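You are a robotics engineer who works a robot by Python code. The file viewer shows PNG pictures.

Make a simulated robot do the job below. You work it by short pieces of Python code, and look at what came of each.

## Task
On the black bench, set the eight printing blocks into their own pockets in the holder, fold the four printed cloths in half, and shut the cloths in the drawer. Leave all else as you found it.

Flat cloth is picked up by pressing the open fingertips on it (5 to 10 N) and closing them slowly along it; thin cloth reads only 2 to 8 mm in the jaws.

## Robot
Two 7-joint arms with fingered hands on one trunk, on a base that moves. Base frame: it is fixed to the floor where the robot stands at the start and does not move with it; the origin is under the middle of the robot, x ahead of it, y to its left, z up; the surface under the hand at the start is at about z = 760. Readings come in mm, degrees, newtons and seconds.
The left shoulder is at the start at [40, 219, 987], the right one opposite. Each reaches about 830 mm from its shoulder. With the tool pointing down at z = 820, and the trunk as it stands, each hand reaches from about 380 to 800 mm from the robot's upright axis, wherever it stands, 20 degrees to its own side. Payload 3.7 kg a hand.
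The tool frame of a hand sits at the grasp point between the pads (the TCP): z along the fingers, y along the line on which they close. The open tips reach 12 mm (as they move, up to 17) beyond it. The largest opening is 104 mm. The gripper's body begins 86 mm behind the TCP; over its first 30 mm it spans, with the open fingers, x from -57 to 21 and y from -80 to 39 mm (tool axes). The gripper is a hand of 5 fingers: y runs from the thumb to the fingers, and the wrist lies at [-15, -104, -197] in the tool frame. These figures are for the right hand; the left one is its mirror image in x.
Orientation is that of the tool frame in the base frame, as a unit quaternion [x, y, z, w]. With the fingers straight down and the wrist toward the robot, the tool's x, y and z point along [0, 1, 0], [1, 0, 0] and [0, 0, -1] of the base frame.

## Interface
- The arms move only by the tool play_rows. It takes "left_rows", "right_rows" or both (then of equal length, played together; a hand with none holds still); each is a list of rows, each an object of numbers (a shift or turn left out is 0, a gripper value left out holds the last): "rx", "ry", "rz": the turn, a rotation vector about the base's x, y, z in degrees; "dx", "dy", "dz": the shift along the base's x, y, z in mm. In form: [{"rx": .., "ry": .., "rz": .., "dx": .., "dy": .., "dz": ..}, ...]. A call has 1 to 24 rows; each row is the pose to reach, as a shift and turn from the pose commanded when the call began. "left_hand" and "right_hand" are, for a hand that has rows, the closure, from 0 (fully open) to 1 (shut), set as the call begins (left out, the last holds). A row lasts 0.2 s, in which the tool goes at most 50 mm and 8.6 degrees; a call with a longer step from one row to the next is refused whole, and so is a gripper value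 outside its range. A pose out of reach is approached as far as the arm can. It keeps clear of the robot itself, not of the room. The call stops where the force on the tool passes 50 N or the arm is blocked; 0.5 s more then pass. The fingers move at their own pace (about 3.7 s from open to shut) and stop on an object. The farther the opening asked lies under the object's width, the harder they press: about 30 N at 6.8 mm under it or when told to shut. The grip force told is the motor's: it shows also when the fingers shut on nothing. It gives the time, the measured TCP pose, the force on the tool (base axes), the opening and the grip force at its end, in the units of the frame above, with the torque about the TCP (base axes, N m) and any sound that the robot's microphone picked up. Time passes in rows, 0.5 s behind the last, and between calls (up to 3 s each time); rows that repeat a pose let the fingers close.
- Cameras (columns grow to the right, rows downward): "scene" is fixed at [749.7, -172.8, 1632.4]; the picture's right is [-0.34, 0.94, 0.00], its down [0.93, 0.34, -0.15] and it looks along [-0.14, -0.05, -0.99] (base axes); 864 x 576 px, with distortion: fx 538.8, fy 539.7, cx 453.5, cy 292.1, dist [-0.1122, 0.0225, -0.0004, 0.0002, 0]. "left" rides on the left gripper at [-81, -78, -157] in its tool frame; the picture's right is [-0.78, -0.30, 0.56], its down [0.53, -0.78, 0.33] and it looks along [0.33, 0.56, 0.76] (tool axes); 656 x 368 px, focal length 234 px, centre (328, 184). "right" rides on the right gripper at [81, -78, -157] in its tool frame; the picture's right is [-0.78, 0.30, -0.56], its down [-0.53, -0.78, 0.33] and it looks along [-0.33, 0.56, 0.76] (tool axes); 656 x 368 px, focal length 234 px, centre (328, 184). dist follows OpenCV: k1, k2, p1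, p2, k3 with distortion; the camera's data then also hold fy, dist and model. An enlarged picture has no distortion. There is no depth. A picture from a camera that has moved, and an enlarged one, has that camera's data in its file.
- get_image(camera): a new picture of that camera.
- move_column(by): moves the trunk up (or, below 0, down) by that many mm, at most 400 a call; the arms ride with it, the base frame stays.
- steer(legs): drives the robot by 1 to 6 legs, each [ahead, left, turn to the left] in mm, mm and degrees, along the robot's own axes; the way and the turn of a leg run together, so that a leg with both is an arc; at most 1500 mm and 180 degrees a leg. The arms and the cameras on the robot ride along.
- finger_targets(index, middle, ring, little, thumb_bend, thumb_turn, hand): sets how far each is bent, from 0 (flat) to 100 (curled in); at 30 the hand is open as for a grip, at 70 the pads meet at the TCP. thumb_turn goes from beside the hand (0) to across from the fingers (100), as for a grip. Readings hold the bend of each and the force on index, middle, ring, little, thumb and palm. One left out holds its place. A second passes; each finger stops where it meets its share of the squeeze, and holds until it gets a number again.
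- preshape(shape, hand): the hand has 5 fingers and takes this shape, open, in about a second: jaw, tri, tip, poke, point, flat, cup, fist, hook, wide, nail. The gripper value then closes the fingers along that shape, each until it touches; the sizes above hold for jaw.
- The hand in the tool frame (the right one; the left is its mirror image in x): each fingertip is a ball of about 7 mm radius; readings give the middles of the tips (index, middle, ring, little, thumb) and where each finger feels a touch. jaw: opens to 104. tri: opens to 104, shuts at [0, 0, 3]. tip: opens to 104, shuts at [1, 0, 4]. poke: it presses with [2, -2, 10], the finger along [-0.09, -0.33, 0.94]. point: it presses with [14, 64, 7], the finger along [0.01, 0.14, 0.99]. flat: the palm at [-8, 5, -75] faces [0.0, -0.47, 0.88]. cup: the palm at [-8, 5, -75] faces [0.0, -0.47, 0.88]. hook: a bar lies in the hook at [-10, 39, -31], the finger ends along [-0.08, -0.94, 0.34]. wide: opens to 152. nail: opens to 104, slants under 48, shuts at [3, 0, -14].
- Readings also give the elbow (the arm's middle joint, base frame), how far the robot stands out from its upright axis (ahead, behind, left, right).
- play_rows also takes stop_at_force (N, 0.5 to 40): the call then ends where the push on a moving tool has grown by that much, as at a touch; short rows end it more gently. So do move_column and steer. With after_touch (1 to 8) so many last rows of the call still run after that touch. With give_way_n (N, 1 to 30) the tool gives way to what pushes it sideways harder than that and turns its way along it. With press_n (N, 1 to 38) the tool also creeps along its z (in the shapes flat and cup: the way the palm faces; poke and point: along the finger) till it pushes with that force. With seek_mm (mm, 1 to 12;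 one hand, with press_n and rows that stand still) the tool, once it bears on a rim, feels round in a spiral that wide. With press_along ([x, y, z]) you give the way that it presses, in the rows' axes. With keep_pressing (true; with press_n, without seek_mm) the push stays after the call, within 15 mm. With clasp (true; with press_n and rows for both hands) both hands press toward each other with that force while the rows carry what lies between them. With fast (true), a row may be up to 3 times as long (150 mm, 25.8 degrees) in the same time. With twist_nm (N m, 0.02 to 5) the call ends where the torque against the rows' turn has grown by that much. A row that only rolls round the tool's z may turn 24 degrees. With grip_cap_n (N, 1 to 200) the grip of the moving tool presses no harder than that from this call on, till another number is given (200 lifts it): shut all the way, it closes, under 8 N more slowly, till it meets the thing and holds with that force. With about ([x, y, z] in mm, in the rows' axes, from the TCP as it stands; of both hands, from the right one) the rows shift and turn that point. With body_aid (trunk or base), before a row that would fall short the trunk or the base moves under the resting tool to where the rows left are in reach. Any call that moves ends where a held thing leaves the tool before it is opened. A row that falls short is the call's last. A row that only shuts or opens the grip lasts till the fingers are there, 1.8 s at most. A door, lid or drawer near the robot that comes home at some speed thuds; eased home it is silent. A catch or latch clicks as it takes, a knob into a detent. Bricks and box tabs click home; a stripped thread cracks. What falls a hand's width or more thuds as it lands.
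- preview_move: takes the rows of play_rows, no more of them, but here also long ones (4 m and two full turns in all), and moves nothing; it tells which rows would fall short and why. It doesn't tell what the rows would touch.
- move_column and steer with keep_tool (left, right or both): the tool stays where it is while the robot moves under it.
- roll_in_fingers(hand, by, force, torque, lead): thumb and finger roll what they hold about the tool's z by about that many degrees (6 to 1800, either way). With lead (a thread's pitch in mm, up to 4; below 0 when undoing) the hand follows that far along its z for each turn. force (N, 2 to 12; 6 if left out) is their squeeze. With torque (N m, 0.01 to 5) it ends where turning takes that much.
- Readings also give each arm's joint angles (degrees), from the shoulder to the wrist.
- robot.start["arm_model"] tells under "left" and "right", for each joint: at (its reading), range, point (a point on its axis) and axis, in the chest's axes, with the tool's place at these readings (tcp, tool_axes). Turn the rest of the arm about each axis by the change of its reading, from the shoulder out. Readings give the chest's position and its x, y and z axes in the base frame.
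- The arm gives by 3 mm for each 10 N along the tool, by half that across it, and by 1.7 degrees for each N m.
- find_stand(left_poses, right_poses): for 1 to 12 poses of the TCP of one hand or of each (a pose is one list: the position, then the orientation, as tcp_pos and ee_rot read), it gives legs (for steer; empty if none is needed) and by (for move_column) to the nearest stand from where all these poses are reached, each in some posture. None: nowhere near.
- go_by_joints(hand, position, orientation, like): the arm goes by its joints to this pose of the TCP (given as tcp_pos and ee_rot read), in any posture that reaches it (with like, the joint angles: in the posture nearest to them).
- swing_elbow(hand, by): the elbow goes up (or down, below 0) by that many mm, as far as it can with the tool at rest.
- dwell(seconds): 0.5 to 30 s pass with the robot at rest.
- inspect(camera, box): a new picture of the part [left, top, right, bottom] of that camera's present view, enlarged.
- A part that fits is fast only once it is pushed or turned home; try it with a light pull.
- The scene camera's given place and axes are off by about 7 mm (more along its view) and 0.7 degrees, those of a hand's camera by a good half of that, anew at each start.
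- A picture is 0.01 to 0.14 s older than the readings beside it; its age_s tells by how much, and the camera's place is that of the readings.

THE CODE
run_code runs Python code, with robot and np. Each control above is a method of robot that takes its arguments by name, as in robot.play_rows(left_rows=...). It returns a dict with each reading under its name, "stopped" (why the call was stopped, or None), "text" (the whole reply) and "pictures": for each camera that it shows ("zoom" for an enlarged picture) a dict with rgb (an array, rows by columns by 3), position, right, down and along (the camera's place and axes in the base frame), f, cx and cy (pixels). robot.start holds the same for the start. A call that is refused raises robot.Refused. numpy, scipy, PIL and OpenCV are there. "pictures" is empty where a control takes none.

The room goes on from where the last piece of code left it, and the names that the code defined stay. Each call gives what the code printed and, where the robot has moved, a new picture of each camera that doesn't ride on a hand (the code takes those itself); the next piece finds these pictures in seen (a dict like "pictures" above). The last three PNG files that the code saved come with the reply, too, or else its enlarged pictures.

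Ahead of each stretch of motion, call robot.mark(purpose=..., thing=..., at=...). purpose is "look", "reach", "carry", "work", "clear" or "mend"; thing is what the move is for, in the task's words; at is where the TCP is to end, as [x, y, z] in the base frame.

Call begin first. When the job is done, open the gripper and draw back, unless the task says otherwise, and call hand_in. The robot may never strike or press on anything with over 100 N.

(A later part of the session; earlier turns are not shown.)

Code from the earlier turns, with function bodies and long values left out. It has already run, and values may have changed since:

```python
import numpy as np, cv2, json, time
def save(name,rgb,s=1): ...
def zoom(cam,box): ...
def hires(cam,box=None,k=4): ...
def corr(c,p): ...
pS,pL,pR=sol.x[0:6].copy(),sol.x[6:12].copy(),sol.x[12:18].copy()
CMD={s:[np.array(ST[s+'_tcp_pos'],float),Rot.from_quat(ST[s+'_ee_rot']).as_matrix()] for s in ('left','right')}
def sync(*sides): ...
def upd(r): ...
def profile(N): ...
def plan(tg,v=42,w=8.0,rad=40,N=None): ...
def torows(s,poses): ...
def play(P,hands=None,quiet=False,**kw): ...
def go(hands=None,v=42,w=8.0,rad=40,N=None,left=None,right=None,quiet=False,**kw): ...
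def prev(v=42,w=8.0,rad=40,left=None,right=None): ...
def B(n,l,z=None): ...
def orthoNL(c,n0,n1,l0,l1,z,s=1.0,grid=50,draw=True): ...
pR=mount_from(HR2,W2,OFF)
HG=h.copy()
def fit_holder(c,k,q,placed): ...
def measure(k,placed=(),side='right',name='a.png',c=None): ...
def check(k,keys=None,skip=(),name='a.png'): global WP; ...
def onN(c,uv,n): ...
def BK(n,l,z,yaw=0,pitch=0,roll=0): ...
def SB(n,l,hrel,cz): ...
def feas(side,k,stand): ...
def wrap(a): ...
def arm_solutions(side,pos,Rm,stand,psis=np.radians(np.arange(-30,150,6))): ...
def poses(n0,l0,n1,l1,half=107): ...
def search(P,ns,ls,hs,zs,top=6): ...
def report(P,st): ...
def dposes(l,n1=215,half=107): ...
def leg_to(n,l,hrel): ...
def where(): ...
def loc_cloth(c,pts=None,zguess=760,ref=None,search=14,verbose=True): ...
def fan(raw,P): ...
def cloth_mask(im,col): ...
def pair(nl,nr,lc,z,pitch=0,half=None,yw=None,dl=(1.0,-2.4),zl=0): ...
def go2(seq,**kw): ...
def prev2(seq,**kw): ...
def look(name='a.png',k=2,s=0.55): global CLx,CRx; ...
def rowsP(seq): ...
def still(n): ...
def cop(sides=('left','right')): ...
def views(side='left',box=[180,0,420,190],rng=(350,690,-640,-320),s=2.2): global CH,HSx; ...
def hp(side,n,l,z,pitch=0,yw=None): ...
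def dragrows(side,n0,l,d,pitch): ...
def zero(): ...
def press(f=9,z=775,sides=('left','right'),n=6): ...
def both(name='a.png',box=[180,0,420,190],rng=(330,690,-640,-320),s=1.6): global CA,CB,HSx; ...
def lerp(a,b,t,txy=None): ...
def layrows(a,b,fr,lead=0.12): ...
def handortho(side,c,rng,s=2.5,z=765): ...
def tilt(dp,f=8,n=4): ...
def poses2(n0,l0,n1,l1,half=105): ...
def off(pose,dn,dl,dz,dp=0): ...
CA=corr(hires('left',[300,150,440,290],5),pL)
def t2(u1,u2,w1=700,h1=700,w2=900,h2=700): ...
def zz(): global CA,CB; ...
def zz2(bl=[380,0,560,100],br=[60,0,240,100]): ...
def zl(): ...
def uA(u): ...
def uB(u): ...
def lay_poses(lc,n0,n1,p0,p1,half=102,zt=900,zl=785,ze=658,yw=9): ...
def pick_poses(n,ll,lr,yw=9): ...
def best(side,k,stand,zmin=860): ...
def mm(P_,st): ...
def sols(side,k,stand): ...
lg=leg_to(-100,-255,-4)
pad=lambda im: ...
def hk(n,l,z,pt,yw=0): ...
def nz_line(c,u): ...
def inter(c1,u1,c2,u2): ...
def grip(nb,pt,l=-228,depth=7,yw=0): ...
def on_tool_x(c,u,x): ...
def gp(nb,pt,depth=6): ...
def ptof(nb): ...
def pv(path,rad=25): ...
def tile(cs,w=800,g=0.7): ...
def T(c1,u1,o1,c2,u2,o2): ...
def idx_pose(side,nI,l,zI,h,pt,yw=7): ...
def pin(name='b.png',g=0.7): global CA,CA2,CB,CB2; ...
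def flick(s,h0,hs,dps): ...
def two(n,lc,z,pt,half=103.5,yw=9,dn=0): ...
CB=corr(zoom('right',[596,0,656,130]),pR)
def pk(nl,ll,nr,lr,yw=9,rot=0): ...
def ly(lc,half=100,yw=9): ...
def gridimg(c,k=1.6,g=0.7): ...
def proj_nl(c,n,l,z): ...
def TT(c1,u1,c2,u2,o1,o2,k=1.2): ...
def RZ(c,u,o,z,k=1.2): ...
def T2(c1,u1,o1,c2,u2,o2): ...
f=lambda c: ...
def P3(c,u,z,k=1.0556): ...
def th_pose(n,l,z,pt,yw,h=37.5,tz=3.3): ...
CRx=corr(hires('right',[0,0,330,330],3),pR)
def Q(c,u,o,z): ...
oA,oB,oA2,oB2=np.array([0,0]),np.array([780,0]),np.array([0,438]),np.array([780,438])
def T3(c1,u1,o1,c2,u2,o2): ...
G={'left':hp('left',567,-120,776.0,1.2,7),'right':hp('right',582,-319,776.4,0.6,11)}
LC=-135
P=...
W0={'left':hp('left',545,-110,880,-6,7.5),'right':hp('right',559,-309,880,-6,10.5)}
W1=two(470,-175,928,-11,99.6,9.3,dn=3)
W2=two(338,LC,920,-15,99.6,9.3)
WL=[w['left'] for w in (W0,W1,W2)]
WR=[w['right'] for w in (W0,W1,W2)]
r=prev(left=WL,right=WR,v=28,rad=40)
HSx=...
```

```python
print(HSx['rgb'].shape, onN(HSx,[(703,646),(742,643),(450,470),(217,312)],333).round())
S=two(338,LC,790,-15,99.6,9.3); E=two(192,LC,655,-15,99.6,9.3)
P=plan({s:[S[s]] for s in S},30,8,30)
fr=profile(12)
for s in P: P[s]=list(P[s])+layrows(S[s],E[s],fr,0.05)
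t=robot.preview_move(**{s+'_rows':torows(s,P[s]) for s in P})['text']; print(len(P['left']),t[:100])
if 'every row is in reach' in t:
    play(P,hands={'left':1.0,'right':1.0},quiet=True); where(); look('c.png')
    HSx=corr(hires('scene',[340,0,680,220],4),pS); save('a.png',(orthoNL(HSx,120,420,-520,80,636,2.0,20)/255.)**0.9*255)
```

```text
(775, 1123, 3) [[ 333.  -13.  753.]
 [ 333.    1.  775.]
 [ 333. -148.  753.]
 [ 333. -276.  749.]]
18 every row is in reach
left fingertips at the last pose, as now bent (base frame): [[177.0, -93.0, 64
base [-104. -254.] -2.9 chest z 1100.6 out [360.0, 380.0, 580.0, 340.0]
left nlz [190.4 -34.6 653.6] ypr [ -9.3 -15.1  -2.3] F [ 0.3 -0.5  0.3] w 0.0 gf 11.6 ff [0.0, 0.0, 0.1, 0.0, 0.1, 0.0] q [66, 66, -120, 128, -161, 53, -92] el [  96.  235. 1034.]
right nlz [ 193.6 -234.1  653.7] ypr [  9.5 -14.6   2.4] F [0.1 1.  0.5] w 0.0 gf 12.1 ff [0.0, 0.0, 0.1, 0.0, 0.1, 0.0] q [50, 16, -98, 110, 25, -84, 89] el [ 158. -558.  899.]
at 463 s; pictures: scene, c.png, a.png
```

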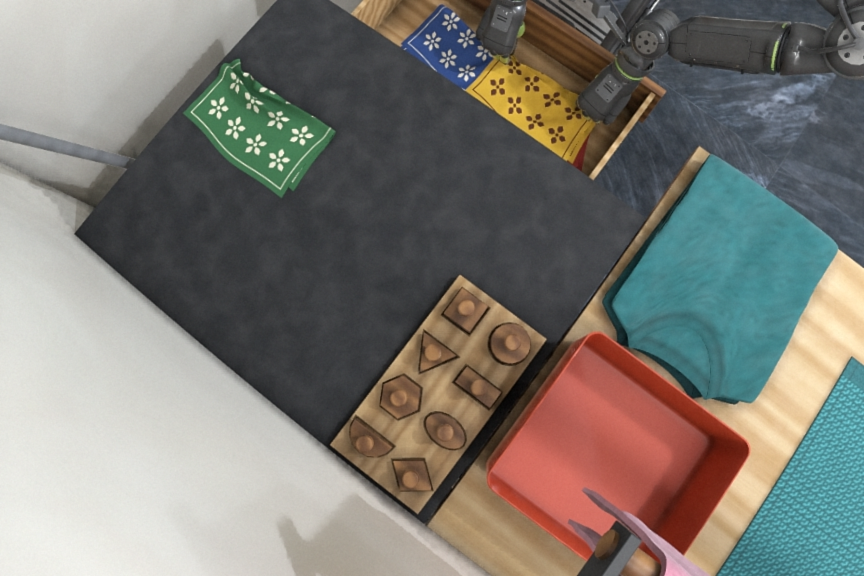

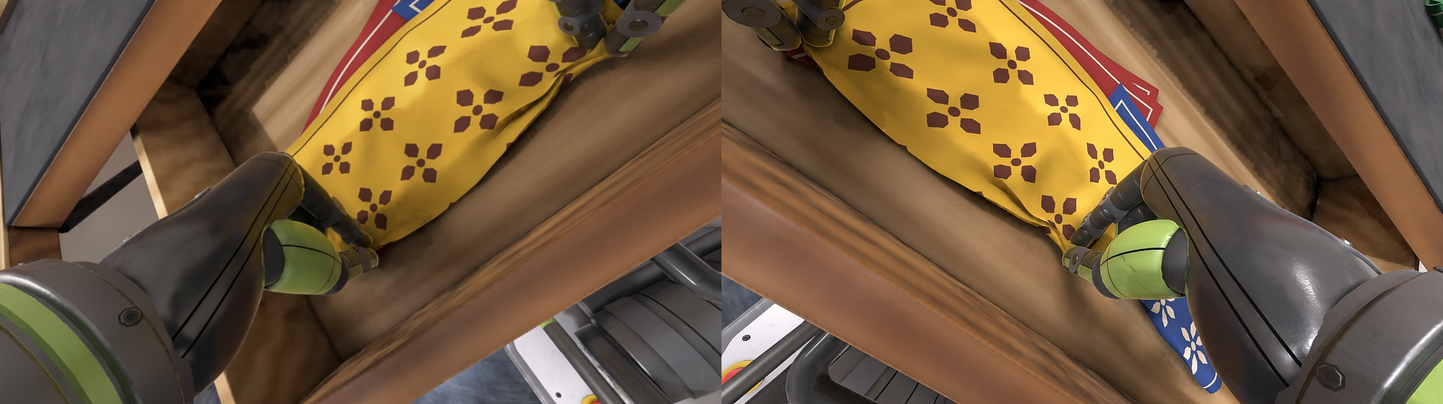

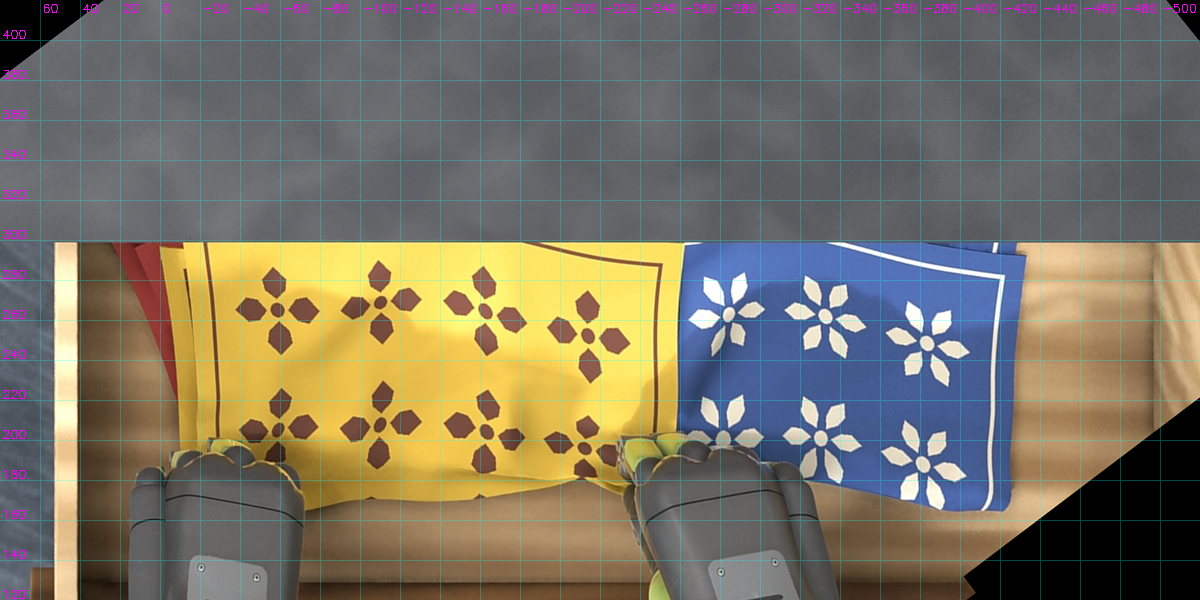

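```python
PG=pk(572,-376,580,-572,9.5,1)[0:4]
PG=[('left',hp('left',572,-376,775,1,9)),('left',hp('left',550,-365,880,-6,9)),('right',hp('right',580,-574,775,1,10)),('right',hp('right',558,-563,880,-6,10))]+ly(-328)[2:]
import time; t0=time.time()
print(search(PG,[-104,-90,-70],[-254,-300,-350,-400],[-3,-10,-17],[1099],top=14)); print(time.time()-t0)
A1=corr(hires('left',[400,180,656,368],3),pL); A2=corr(hires('right',[0,180,256,368],3),pR)
save('e.png',np.hstack([(A1['rgb']/255.)**0.7*255,(A2['rgb']/255.)**0.7*255])); print(A1['rgb'].shape)
```

```text
[(10.9, -70, -254, -10, 1099), (10.8, -70, -254, -3, 1099), (9.5, -90, -300, -3, 1099), (8.8, -90, -254, -10, 1099), (7.6, -104, -300, -3, 1099), (7.4, -70, -300, -3, 1099), (6.4, -104, -350, -3, 1099), (6.1, -104, -300, -10, 1099), (5.8, -90, -300, -10, 1099), (5.5, -104, -400, -3, 1099), (5.0, -70, -254, -17, 1099), (4.3, -90, -350, -3, 1099), (4.2, -70, -300, -10, 1099), (3.1, -90, -400, -3, 1099)]
0.1800377368927002
(565, 770, 3)
at 463 s; pictures: e.png
```

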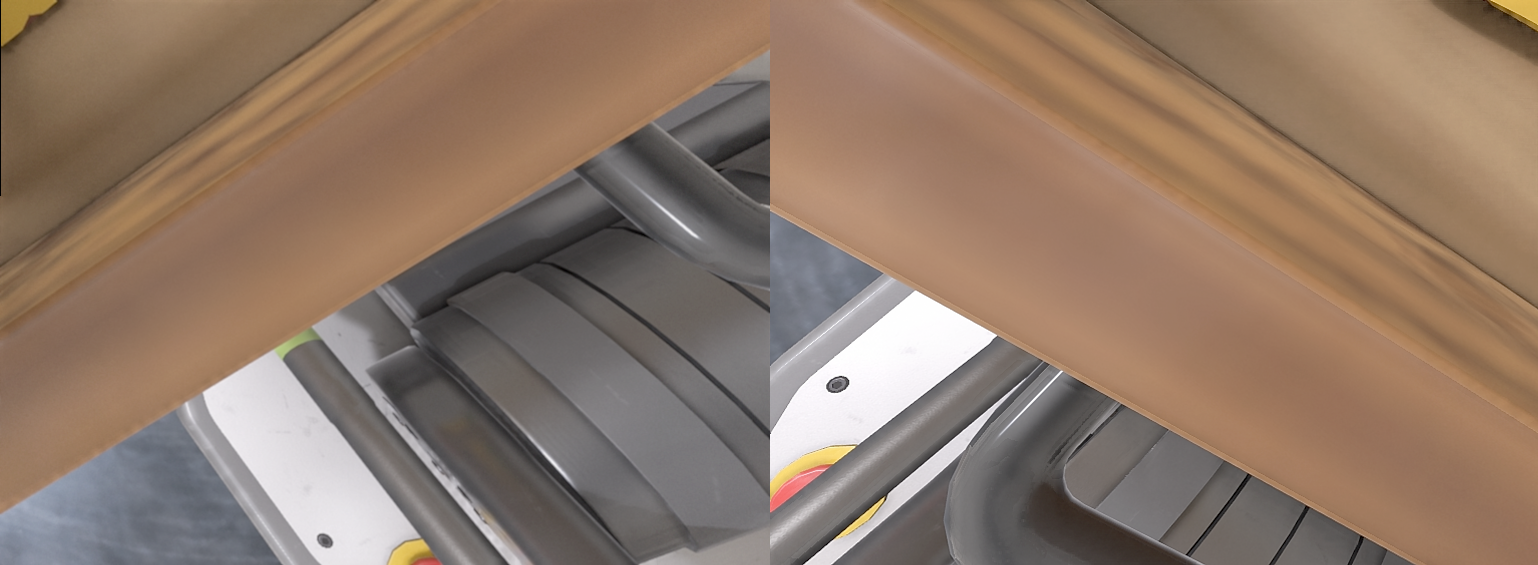

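```python
print(search(PG,[-104,-94,-84],[-254,-280,-300,-320],[3,0,-3,-6,-10],[1020,1060,1099],top=14))
report(PG,(-90,-300,-3,1099)); report(PG,(-104,-300,-3,1099)); report(PG,(-80,-270,-5,1099))
```

```text
[(12.7, -94, -280, -6, 1060), (12.7, -94, -300, -3, 1060), (12.6, -104, -320, -3, 1060), (12.3, -104, -300, -6, 1060), (12.0, -94, -320, 0, 1060), (11.9, -84, -254, -10, 1060), (11.8, -104, -280, -6, 1060), (11.7, -84, -254, -6, 1060), (11.4, -84, -280, -6, 1060), (11.3, -84, -254, -10, 1099), (11.3, -84, -280, -3, 1099), (11.2, -84, -300, -3, 1060), (11.2, -94, -320, -3, 1060), (10.9, -94, -280, -6, 1099)]
stand (-90, -300, -3, 1099)
   l [ 572. -376.] 775.0 m 13 [68, -5, -67, 42, -149, 60, -136] [252, -147, 987]
   l [ 550. -365.] 880.0 m 19 [74, -3, -57, 51, -143, 79, -141] [266, -132, 1025]
   r [ 580. -574.] 775.0 m 21 [51, 0, 13, 55, 5, -70, -25] [196, -540, 914]
   r [ 558. -563.] 880.0 m 25 [59, 8, -4, 61, 16, -90, -11] [216, -577, 956]
   l [ 345. -228.] 801.0 m 30 [70, 38, -82, 114, -126, 82, -110] [216, 85, 1011]
   r [ 345. -428.] 801.0 m 32 [64, 39, -74, 112, 54, -82, 58] [163, -718, 991]
   l [ 192. -228.] 657.0 m 10 [80, 25, -135, 126, -154, 67, -59] [252, 25, 1034]
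   r [ 192. -428.] 657.0 m 18 [-5, 23, -33, 126, 8, -87, 30] [-78, -635, 803]
stand (-104, -300, -3, 1099)
   l [ 572. -376.] 775.0 m 8 [67, -10, -56, 33, -156, 57, -143] [231, -171, 988]
   l [ 550. -365.] 880.0 m 14 [75, -6, -52, 44, -147, 78, -146] [249, -150, 1028]
   r [ 580. -574.] 775.0 m 17 [57, -6, 30, 48, -8, -67, -33] [200, -513, 941]
   r [ 558. -563.] 880.0 m 21 [63, 0, 12, 55, 1, -88, -20] [215, -537, 972]
   l [ 345. -228.] 801.0 m 33 [70, 38, -81, 111, -125, 81, -112] [205, 81, 1012]
   r [ 345. -428.] 801.0 m 35 [71, 39, -81, 109, 57, -77, 59] [159, -718, 1016]
   l [ 192. -228.] 657.0 m 11 [81, 26, -134, 124, -153, 65, -61] [238, 28, 1038]
   r [ 192. -428.] 657.0 m 20 [-3, 22, -33, 124, 9, -87, 29] [-81, -632, 801]
stand (-80, -270, -5, 1099)
   l [ 572. -376.] 775.0 m 14 [69, -5, -73, 43, -146, 60, -130] [269, -130, 994]
   l [ 550. -365.] 880.0 m 19 [76, -2, -62, 52, -140, 79, -136] [284, -114, 1033]
   r [ 580. -574.] 775.0 m 20 [52, -1, 19, 53, 3, -70, -31] [202, -514, 920]
   r [ 558. -563.] 880.0 m 24 [60, 6, 1, 60, 13, -91, -17] [219, -550, 958]
   l [ 345. -228.] 801.0 m 28 [69, 36, -82, 116, -128, 85, -105] [245, 92, 1006]
   r [ 345. -428.] 801.0 m 31 [63, 42, -73, 113, 55, -81, 54] [146, -709, 993]
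   l [ 192. -228.] 657.0 m 11 [79, 20, -134, 126, -153, 71, -53] [281, 13, 1028]
   r [ 192. -428.] 657.0 m 17 [-8, 24, -28, 127, 11, -86, 24] [-96, -612, 807]
at 463 s; pictures: none, as the robot has not moved
```

```python
PH=[('right',gp(nb,ptof(nb))) for nb in (72.5,150,250,345,373)]
for st in [(-104,-254,-2.9,1099),(-92,-290,-4,1099),(-84,-254,-10,1099),(-90,-270,-8,1099),(-100,-290,-6,1060)]:
    S_=SB(*st); print(st,[round(best(s,k,S_,zmin=0)[0]) for s,k in PH],[round(best('left',k,S_,zmin=0)[0]) for s,k in PH],[round(best(s,k,S_)[0]) for s,k in PG])
```

```text
(-104, -254, -2.9, 1099) [33, 33, 29, 15, 9] [35, 41, 40, 26, 22] [-99, 5, 14, 19, 37, 34, 16, 19]
(-92, -290, -4, 1099) [28, 27, 23, 9, 1] [33, 41, 43, 29, 26] [12, 18, 19, 23, 30, 33, 10, 18]
(-84, -254, -10, 1099) [35, 33, 27, 14, 7] [30, 36, 39, 30, 27] [16, 21, 11, 16, 26, 36, 12, 20]
(-90, -270, -8, 1099) [32, 30, 25, 11, 4] [31, 37, 42, 30, 27] [15, 20, 13, 18, 28, 36, 11, 20]
(-100, -290, -6, 1060) [29, 28, 24, 15, 12] [31, 33, 43, 37, 34] [15, 18, 16, 18, 29, 35, 13, 15]
at 463 s; pictures: none, as the robot has not moved
```

```python
robot.mark(purpose='clear',thing='yellow printed cloth',at=B(290,-300,830).round().tolist())
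P={s:[off(tuple(CMD[s]),dn,0,dz) for dn,dz in ((0,0.5),(0,2),(0,5),(1,12),(3,28),(10,55),(24,90),(45,125),(70,152),(90,166),(98,170))] for s in ('left','right')}
for s in P:
    for i,dl in enumerate((0,0,0,0,0,-2,-10,-24,-42,-58,-65)): P[s][i]=(P[s][i][0]+B(0,dl,0),P[s][i][1])
t=robot.preview_move(**{s+'_rows':torows(s,P[s]) for s in P})['text']; print(t[:100])
if 'every row is in reach' in t:
    play(P,hands={'left':0.74,'right':0.72},quiet=True); where(); look('c.png')
    o1=orthoNL(CLx,140,420,-480,60,630,2.2,20); o2=orthoNL(CRx,140,420,-480,60,630,2.2,20)
    save('a.png',(np.vstack([o1,o2])/255.)**0.85*255)
```

```text
every row is in reach
left fingertips at the last pose, as now bent (base frame): [[251.0, -185.0, 8
base [-104. -254.] -2.9 chest z 1099.4 out [460.0, 380.0, 540.0, 410.0]
left nlz [288.8 -99.6 823.5] ypr [ -9.2 -15.   -2.5] F [ 0.2 -0.6 -0.2] w 29.3 gf 0.1 ff [0.1, 0.0, 0.1, 0.0, 0.0, 0.1] q [93, 57, -107, 129, -119, 69, -106] el [ 156.  203. 1105.]
right nlz [ 291.6 -299.9  824.1] ypr [  9.5 -14.8   2.3] F [-0.   0.8  0.3] w 30.6 gf 0.1 ff [0.1, 0.1, 0.0, 0.1, 0.1, 0.0] q [69, 26, -79, 117, 53, -91, 73] el [ 193. -618.  998.]
at 466 s; pictures: scene, c.png, a.png
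```

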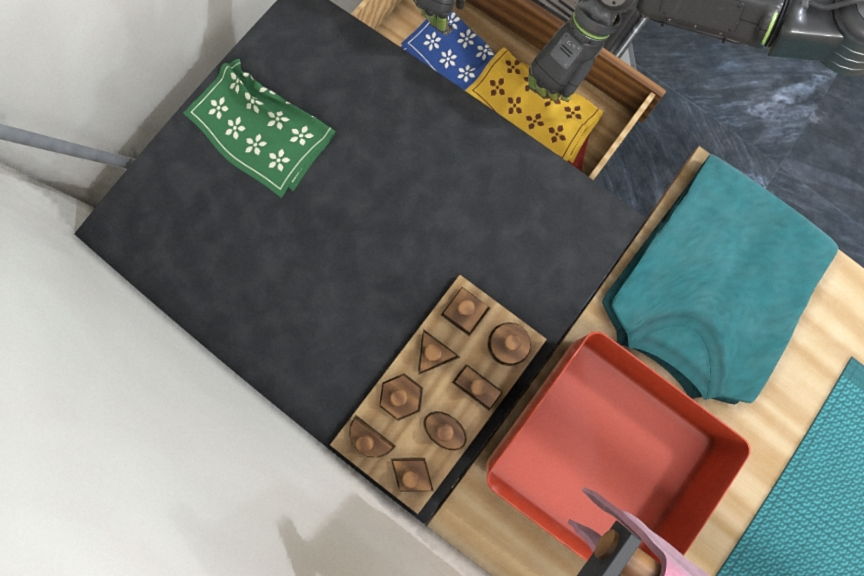

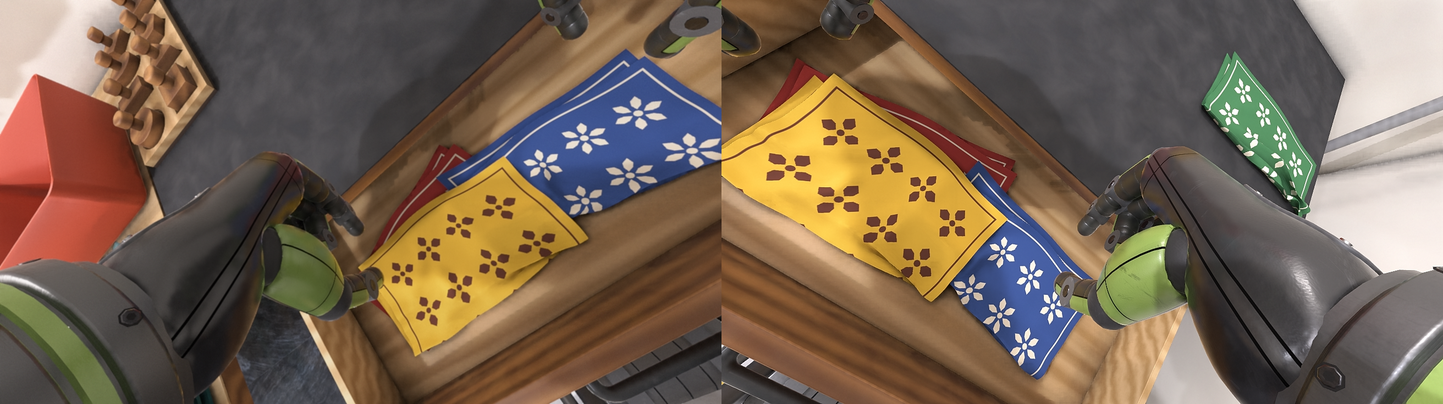

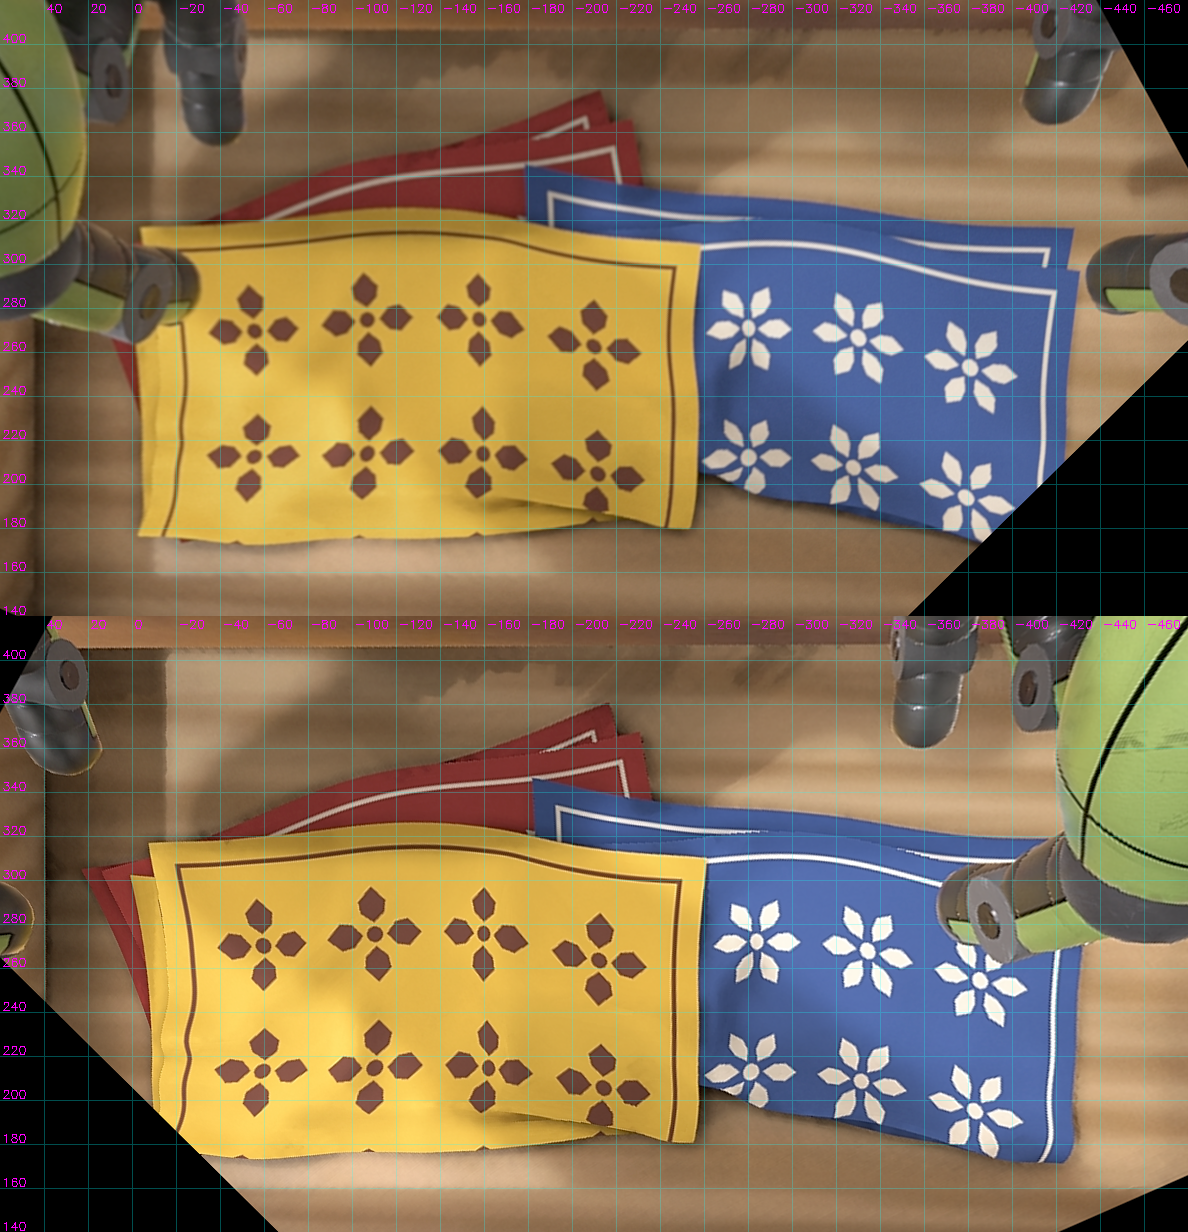

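```python
HSg=corr(hires('scene',[170,40,350,210],5),pS)
save('a.png',(orthoNL(HSg,530,720,-630,-320,768,3.8,20)/255.)**0.85*255)
B2=corr(zoom('right',[425,40,555,210]),pR); save('b.png',(B2['rgb']/255.)**0.8*255,1.6)
```

```text
at 466 s; pictures: a.png, b.png
```

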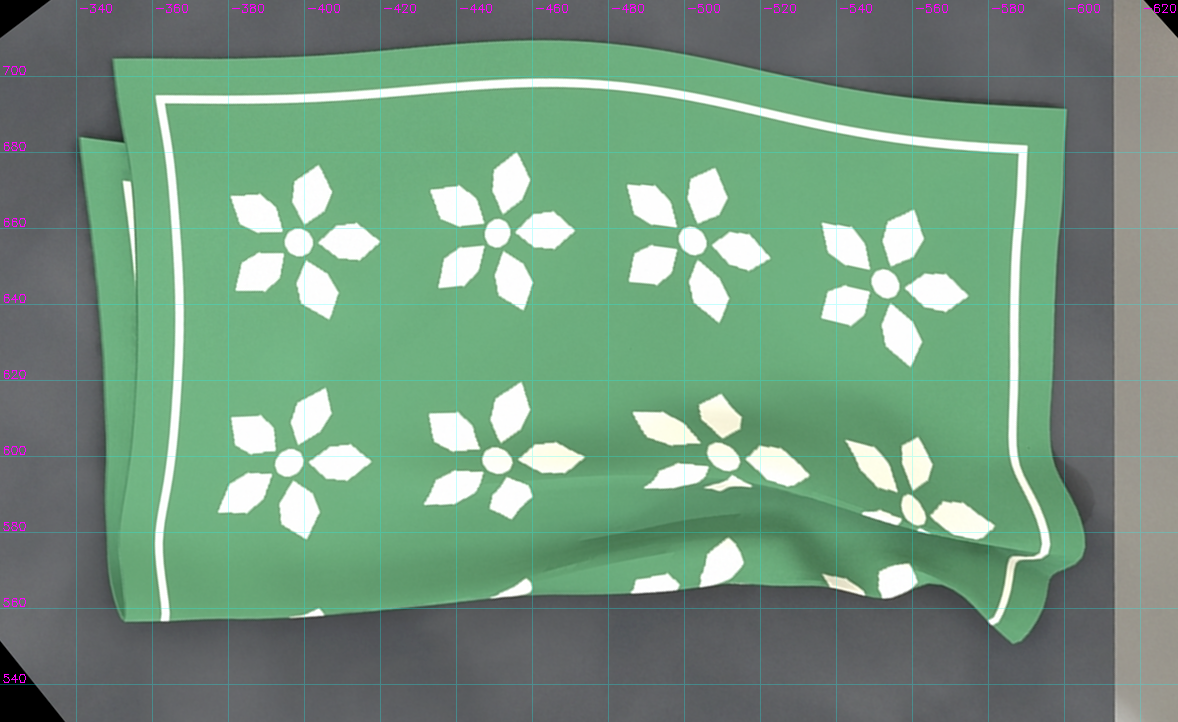

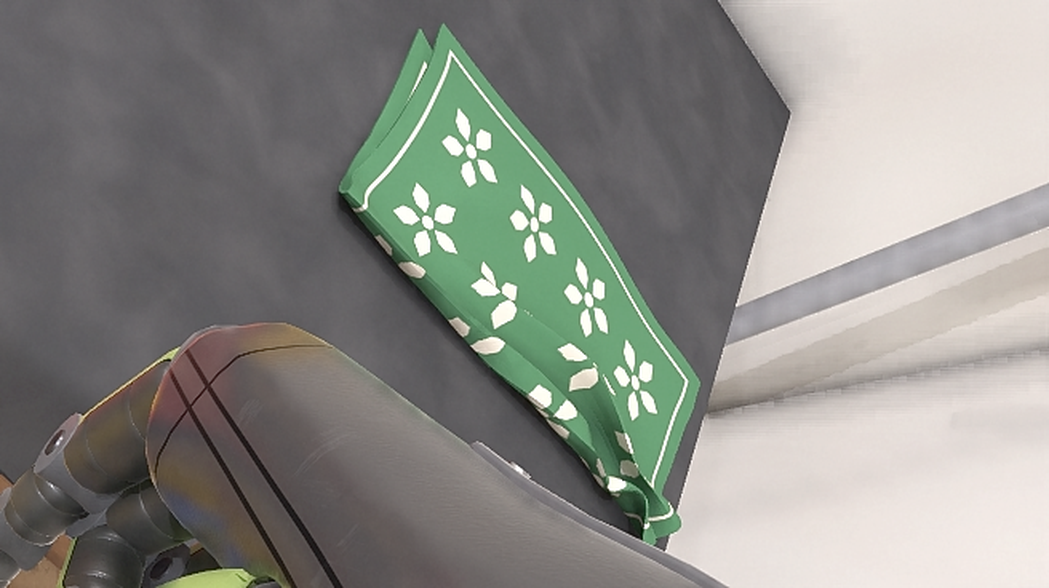

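```python
robot.mark(purpose='reach',thing='green printed cloth',at=B(585,-572,776).round().tolist())
lg=leg_to(-92,-290,-4); print(lg)
r=upd(robot.steer(legs=[lg])); sync(); print(r['stopped']); where()
HG={'left':hp('left',573,-373,800,1,8),'right':hp('right',584,-572,800,1,11)}
W1=two(430,-400,835,-7,100,9.5,dn=3)
WL=[W1['left'],HG['left']]; WR=[W1['right'],HG['right']]
r=prev(left=WL,right=WR,v=44,rad=60)
if 'every row is in reach' in r['text']:
    go(left=WL,right=WR,v=44,rad=60,hands={'left':0.74,'right':0.66},quiet=True)
    where(); look('c.png'); pin()
```

```text
Traceback (most recent call last):
  File "code248", line 2, in <module>
    lg=leg_to(-92,-290,-4); print(lg)
  File "code63", line 4, in leg_to
    v=R2(-(hd+tn/2))@d/(np.sinc(a/np.pi)); return [round(float(v[0]),1),round(float(v[1]),1),round(float(tn),1)]
      ~~^^^^^^^^^^^^
TypeError: 'tuple' object is not callable
at 466 s; pictures: none, as the robot has not moved
```

```python
def R2(a):
    a=np.radians(a); return np.array([[np.cos(a),-np.sin(a)],[np.sin(a),np.cos(a)]])
lg=leg_to(-92,-290,-4); print(lg)
assert 5<lg[0]<25 and -45<lg[1]<-25 and abs(lg[2])<3
r=upd(robot.steer(legs=[lg])); sync(); print(r['stopped']); where()
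HG={'left':hp('left',573,-373,800,1,8),'right':hp('right',584,-572,800,1,11)}
W1=two(430,-400,835,-7,100,9.5,dn=3)
WL=[W1['left'],HG['left']]; WR=[W1['right'],HG['right']]
r=prev(left=WL,right=WR,v=44,rad=60)
if 'every row is in reach' in r['text']:
    go(left=WL,right=WR,v=44,rad=60,hands={'left':0.74,'right':0.66},quiet=True)
    where(); look('c.png'); pin()
```

```text
[14.3, -35.2, -1.1]
None
base [ -89. -291.] -4.6 chest z 1099.4 out [460.0, 380.0, 540.0, 410.0]
left nlz [ 304.4 -144.2  823.2] ypr [-10.3 -15.2  -2.4] F [ 0.6 -0.5  0.4] w 29.3 gf 0.2 ff [0.0, 0.0, 0.1, 0.0, 0.0, 0.0] q [93, 57, -107, 129, -119, 69, -106] el [ 177.  163. 1105.]
right nlz [ 303.1 -344.5  823.4] ypr [  8.3 -14.9   2.4] F [0.1 0.6 0.9] w 30.6 gf 0.1 ff [0.0, 0.0, 0.0, 0.0, 0.1, 0.0] q [69, 26, -79, 117, 53, -91, 73] el [ 198. -659.  998.]
10 rows: every row is in reach
left fingertips at the last pose, as now bent (base frame): [[455.0, -534.0, 796.0], [435.0, -516.0, 848.0], [440.0, -499.0, 855.0], [443.0, -489.0, 862.0], [416.0, -516.0, 797.0]]
right fingertips at the last pose, as now bent (base frame): [[409.0, -720.0, 797.0], [381.0, -726.0, 847.0], [377.0, -742.0, 855.0], [374.0, -752.0, 862.0], [364.0, -715.0, 797.0]]
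base [ -89. -291.] -4.6 chest z 1100.1 out [740.0, 380.0, 270.0, 440.0]
left nlz [ 573.3 -371.2  800.1] ypr [-8.1  1.   0.1] F [-0.  -0.6  0. ] w 29.3 gf 0.0 ff [0.0, 0.0, 0.0, 0.0, 0.0, 0.0] q [84, 0, -101, 49, -121, 54, -120] el [ 280. -122. 1061.]
right nlz [ 582.8 -570.2  800.3] ypr [11.   0.7 -0.2] F [-0.1 -0.  -0.2] w 35.3 gf 0.1 ff [0.0, 0.0, 0.0, 0.0, 0.1, 0.0] q [71, 30, -70, 55, 65, -51, 9] el [ 193. -676. 1014.]
at 471 s; pictures: scene, c.png, b.png
```

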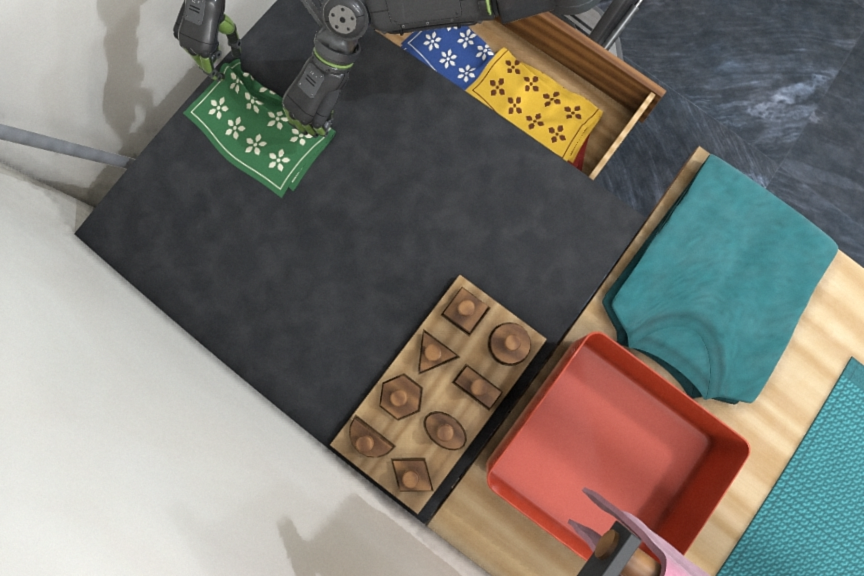

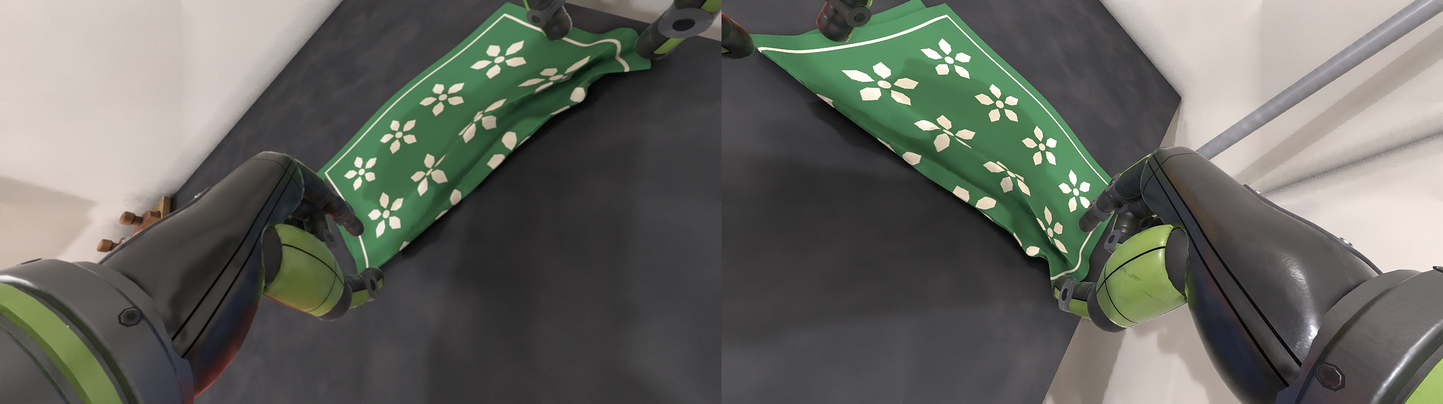

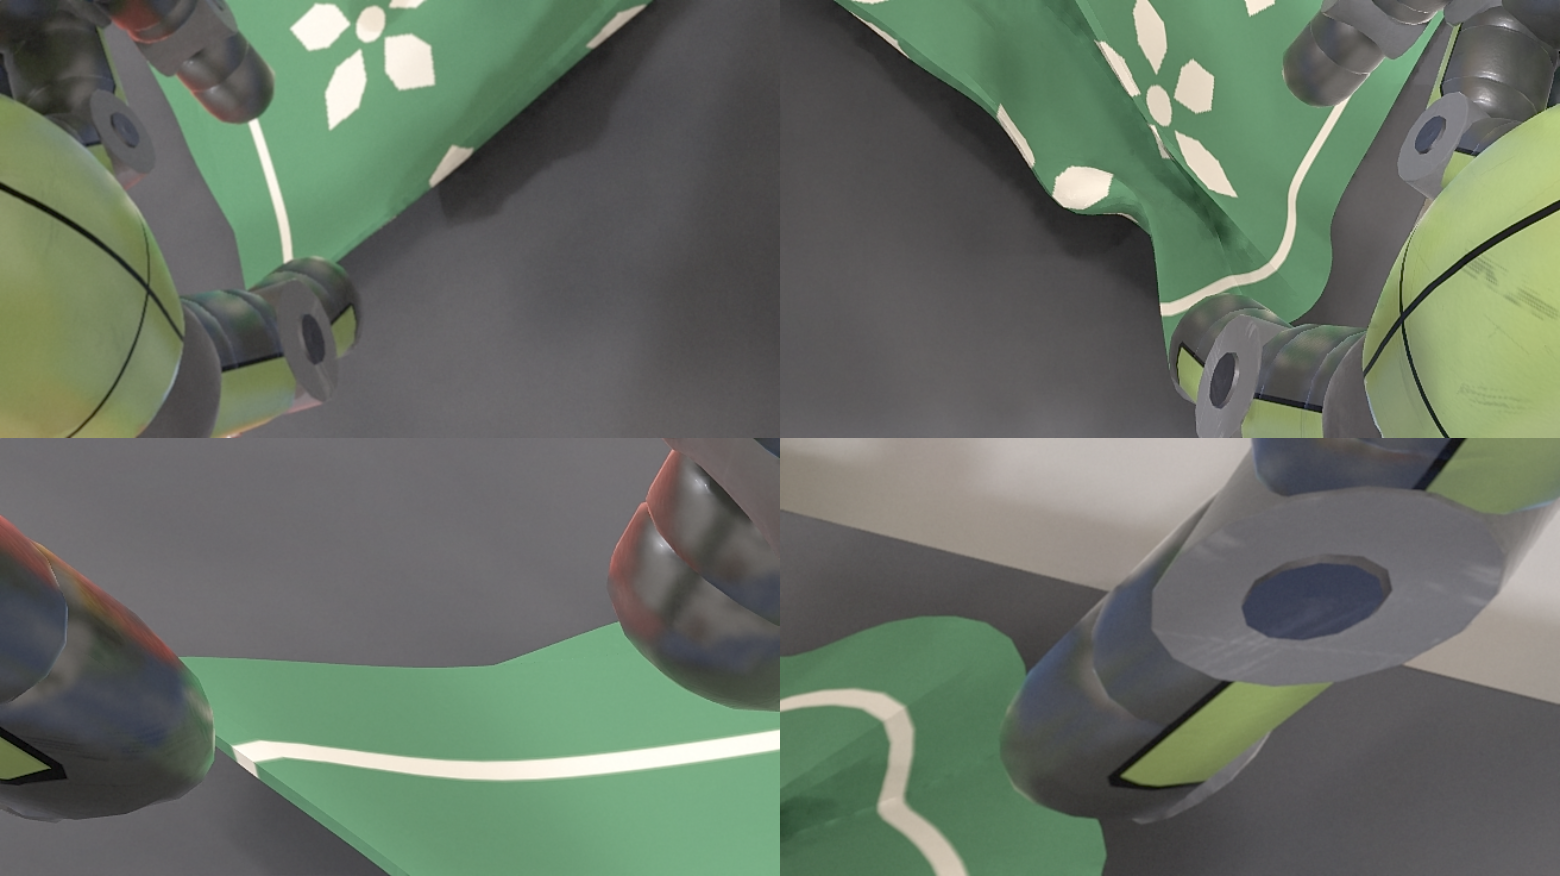

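```python
B1=corr(zoom('left',[476,0,656,130]),pL)
print('L line at crease',T3(CA,(290,262),oA,CA2,(245,755),oA2))
print('R line ridge',T3(CB,(1277,262),oB,CB2,(900,712),oB2),'valley',T3(CB,(1228,283),oB,CB2,(890,805),oB2))
for z in (760,765,770): print('L',Q(CA,(335,257),oA,z),Q(CA,(400,212),oA,z),Q(CA,(370,22),oA,z),'| R',Q(CB,(1150,238),oB,z),Q(CB,(1065,208),oB,z),Q(CB,(1162,310),oB,z),'ridge',Q(CB,(1225,225),oB,z+8),Q(CB,(1158,103),oB,z+5))
save('e.png',(B1['rgb']/255.)**0.8*255,2)
```

```text
L line at crease (array([ 564.6, -359.5,  775.4]), np.float64(6.6))
R line ridge (array([ 588.6, -587.6,  766.7]), np.float64(0.0)) valley (array([ 583.6, -584. ,  759.7]), np.float64(2.1))
L [ 570.6 -360.   760. ] [ 569.8 -376.   760. ] [ 606.6 -391.   760. ] | R [ 579.3 -566.5  760. ] [ 573.6 -550.5  760. ] [ 570.4 -575.5  760. ] ridge [ 586.9 -574.7  768. ] [ 598.4 -552.2  765. ]
L [ 568.3 -362.   765. ] [ 567.5 -377.6  765. ] [ 603.4 -392.2  765. ] | R [ 577.1 -564.9  765. ] [ 571.5 -549.4  765. ] [ 568.5 -573.8  765. ] ridge [ 584.4 -572.8  773. ] [ 595.6 -551.1  770. ]
L [ 566. -364.  770.] [ 565.2 -379.2  770. ] [ 600.2 -393.5  770. ] | R [ 574.9 -563.4  770. ] [ 569.5 -548.3  770. ] [ 566.5 -572.   770. ] ridge [ 581.9 -571.   778. ] [ 592.8 -549.9  775. ]
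at 471 s; pictures: e.png
```

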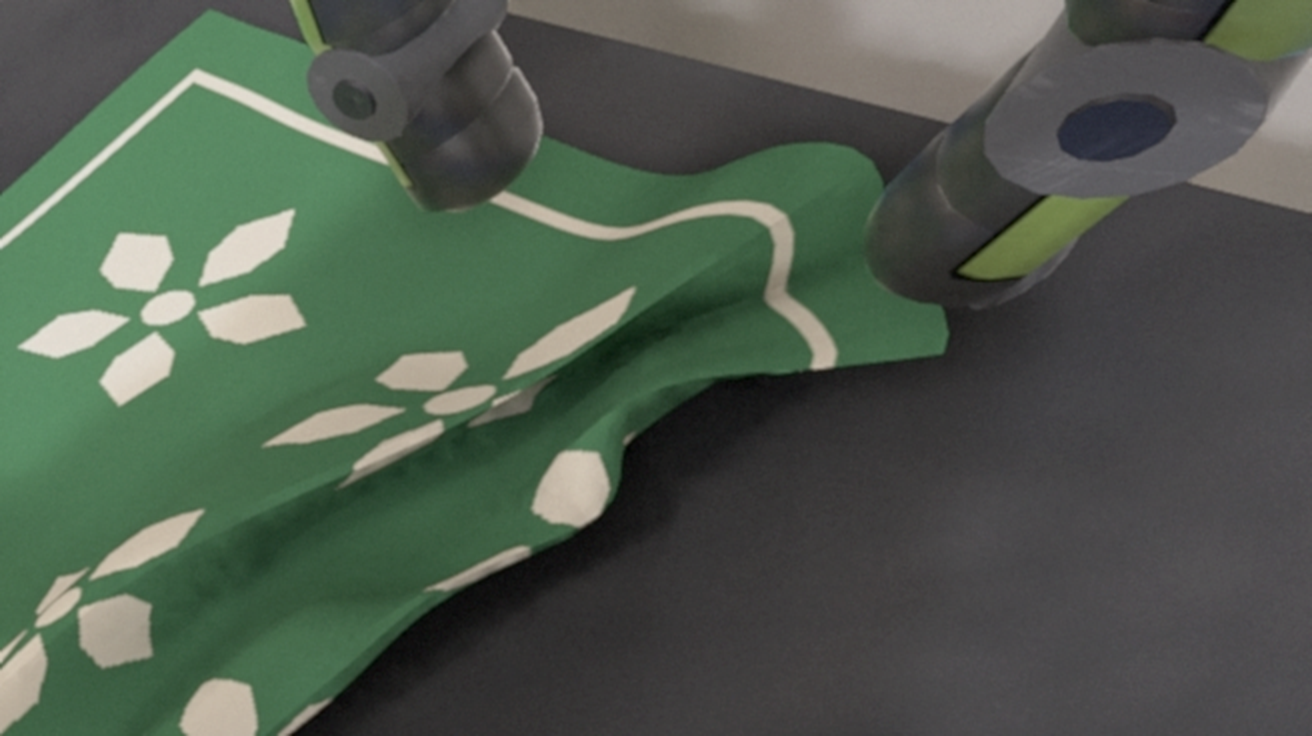

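```python
zero()
G={'left':hp('left',575,-371,776,1.2,8),'right':hp('right',587,-569,776,1.0,11)}
go(left=[G['left']],right=[G['right']],v=14,hands={'left':0.74,'right':0.66},quiet=True); where(); cop()
pin('a.png',0.8)
```

```text
base [ -89. -291.] -4.6 chest z 1100.2 out [740.0, 380.0, 270.0, 430.0]
left nlz [ 574.9 -369.3  776. ] ypr [-8.1  1.2  0.4] F [ 0.4 -0.7  0.4] w 29.3 gf 0.1 ff [0.1, 0.0, 0.0, 0.1, 0.0, 0.0] q [81, -1, -102, 46, -122, 51, -120] el [ 277. -127. 1048.]
right nlz [ 586.  -567.1  776.1] ypr [11.   0.9 -0. ] F [-0.2  0.  -0.1] w 35.3 gf 0.0 ff [0.1, 0.1, 0.1, 0.0, 0.1, 0.0] q [69, 28, -70, 51, 65, -48, 8] el [ 196. -666. 1003.]
left F [ 0.4 -0.2  0.4] T [ 0.01  0.07 -0.01] centre of pressure n,l [-150.  -21.]
right F [-0.1  0.1  0.1] T [-0.01 -0.02 -0.01] centre of pressure n,l [47. -9.]
at 472 s; pictures: scene, a.png
```

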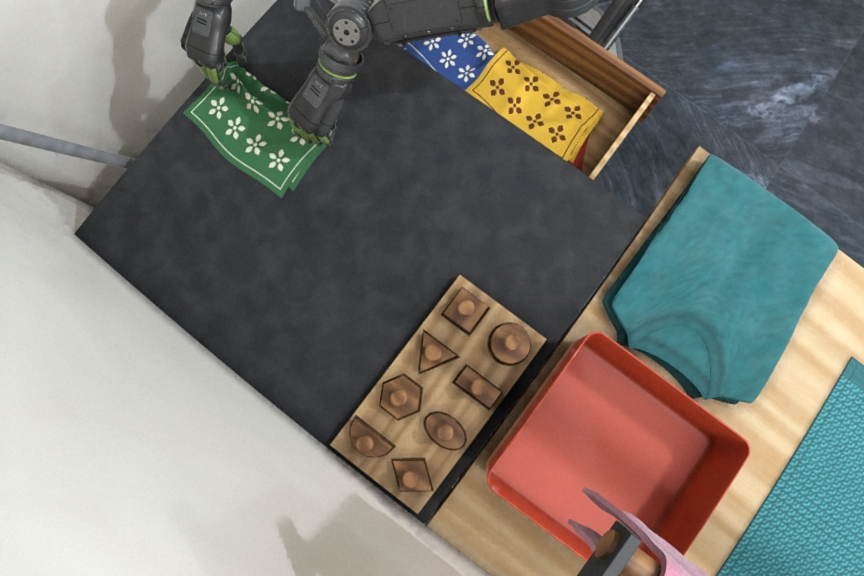

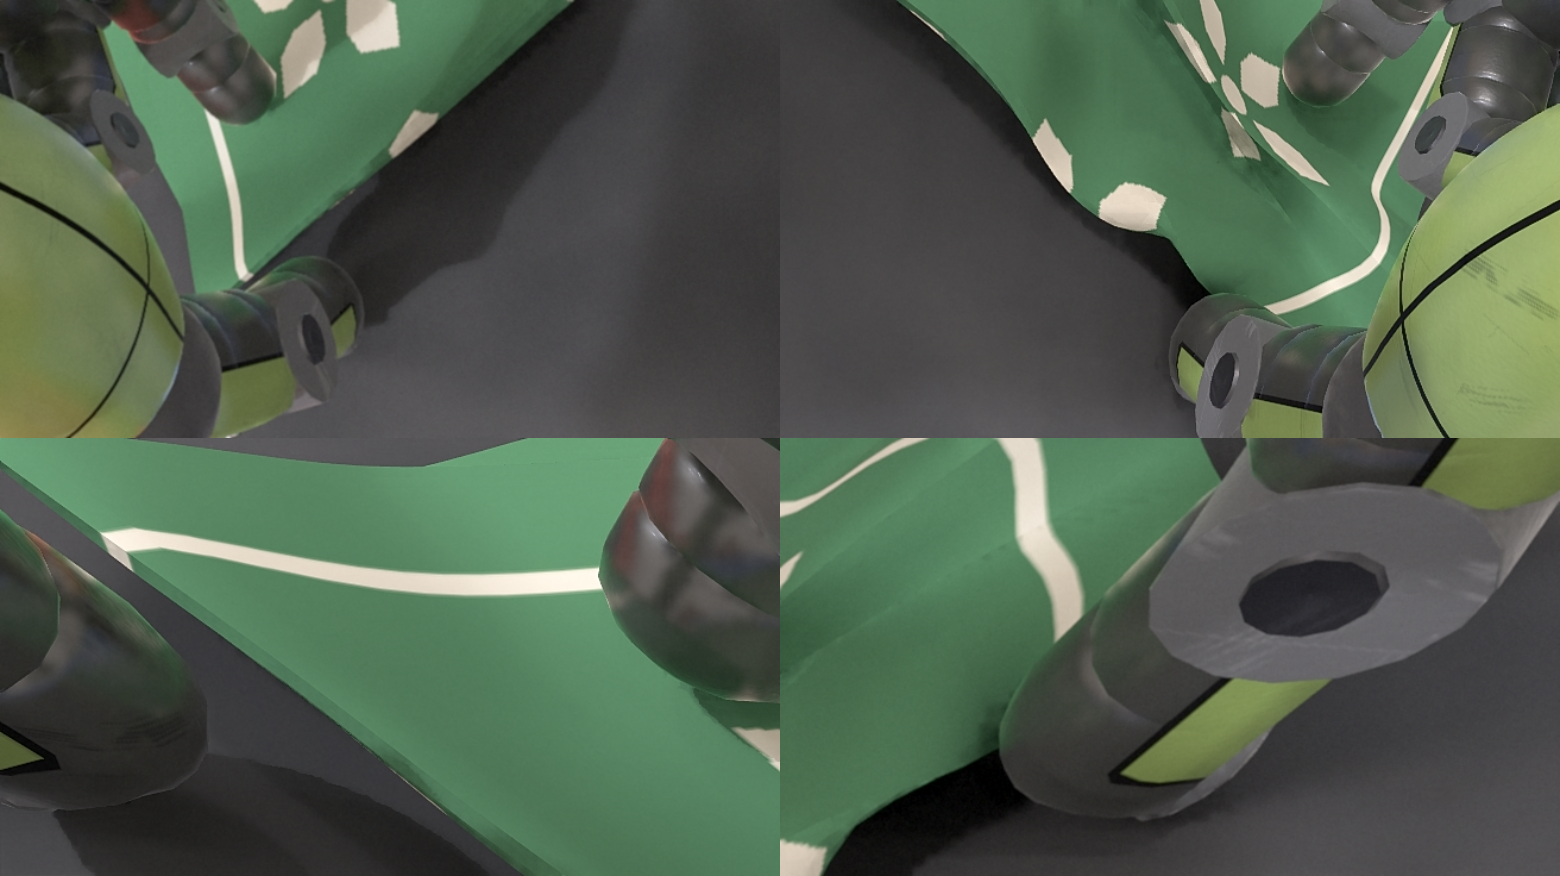

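```python
G={'left':hp('left',575,-371,774.9,0.8,8),'right':hp('right',587,-569,774.6,0.8,11)}
r=play({s:[G[s]]*8 for s in G},hands={'left':1.0,'right':1.0},grip_cap_n=11,quiet=True); where(); cop()
pin('a.png',0.8); look('c.png')
```

```text
base [ -89. -291.] -4.6 chest z 1100.4 out [740.0, 380.0, 270.0, 420.0]
left nlz [ 574.7 -370.3  776.7] ypr [-8.1  0.9  0.1] F [ 0.5 -0.7  3.9] w 0.0 gf 10.7 ff [0.1, 0.0, 0.1, 0.0, 0.0, 0.0] q [81, -2, -102, 45, -121, 51, -121] el [ 277. -130. 1047.]
right nlz [ 586.6 -567.3  776.8] ypr [11.   1.  -0.1] F [-0.3 -0.2  3.8] w 0.0 gf 11.2 ff [0.1, 0.1, 0.0, 0.0, 0.0, 0.0] q [69, 28, -70, 51, 65, -48, 7] el [ 196. -665. 1004.]
left F [ 0.5 -0.2  3.9] T [-0.02  0.02 -0.01] centre of pressure n,l [-3. -6.]
right F [-0.2 -0.1  4. ] T [-0.05 -0.01 -0.02] centre of pressure n,l [  7. -11.]
at 474 s; pictures: scene, a.png, c.png
```

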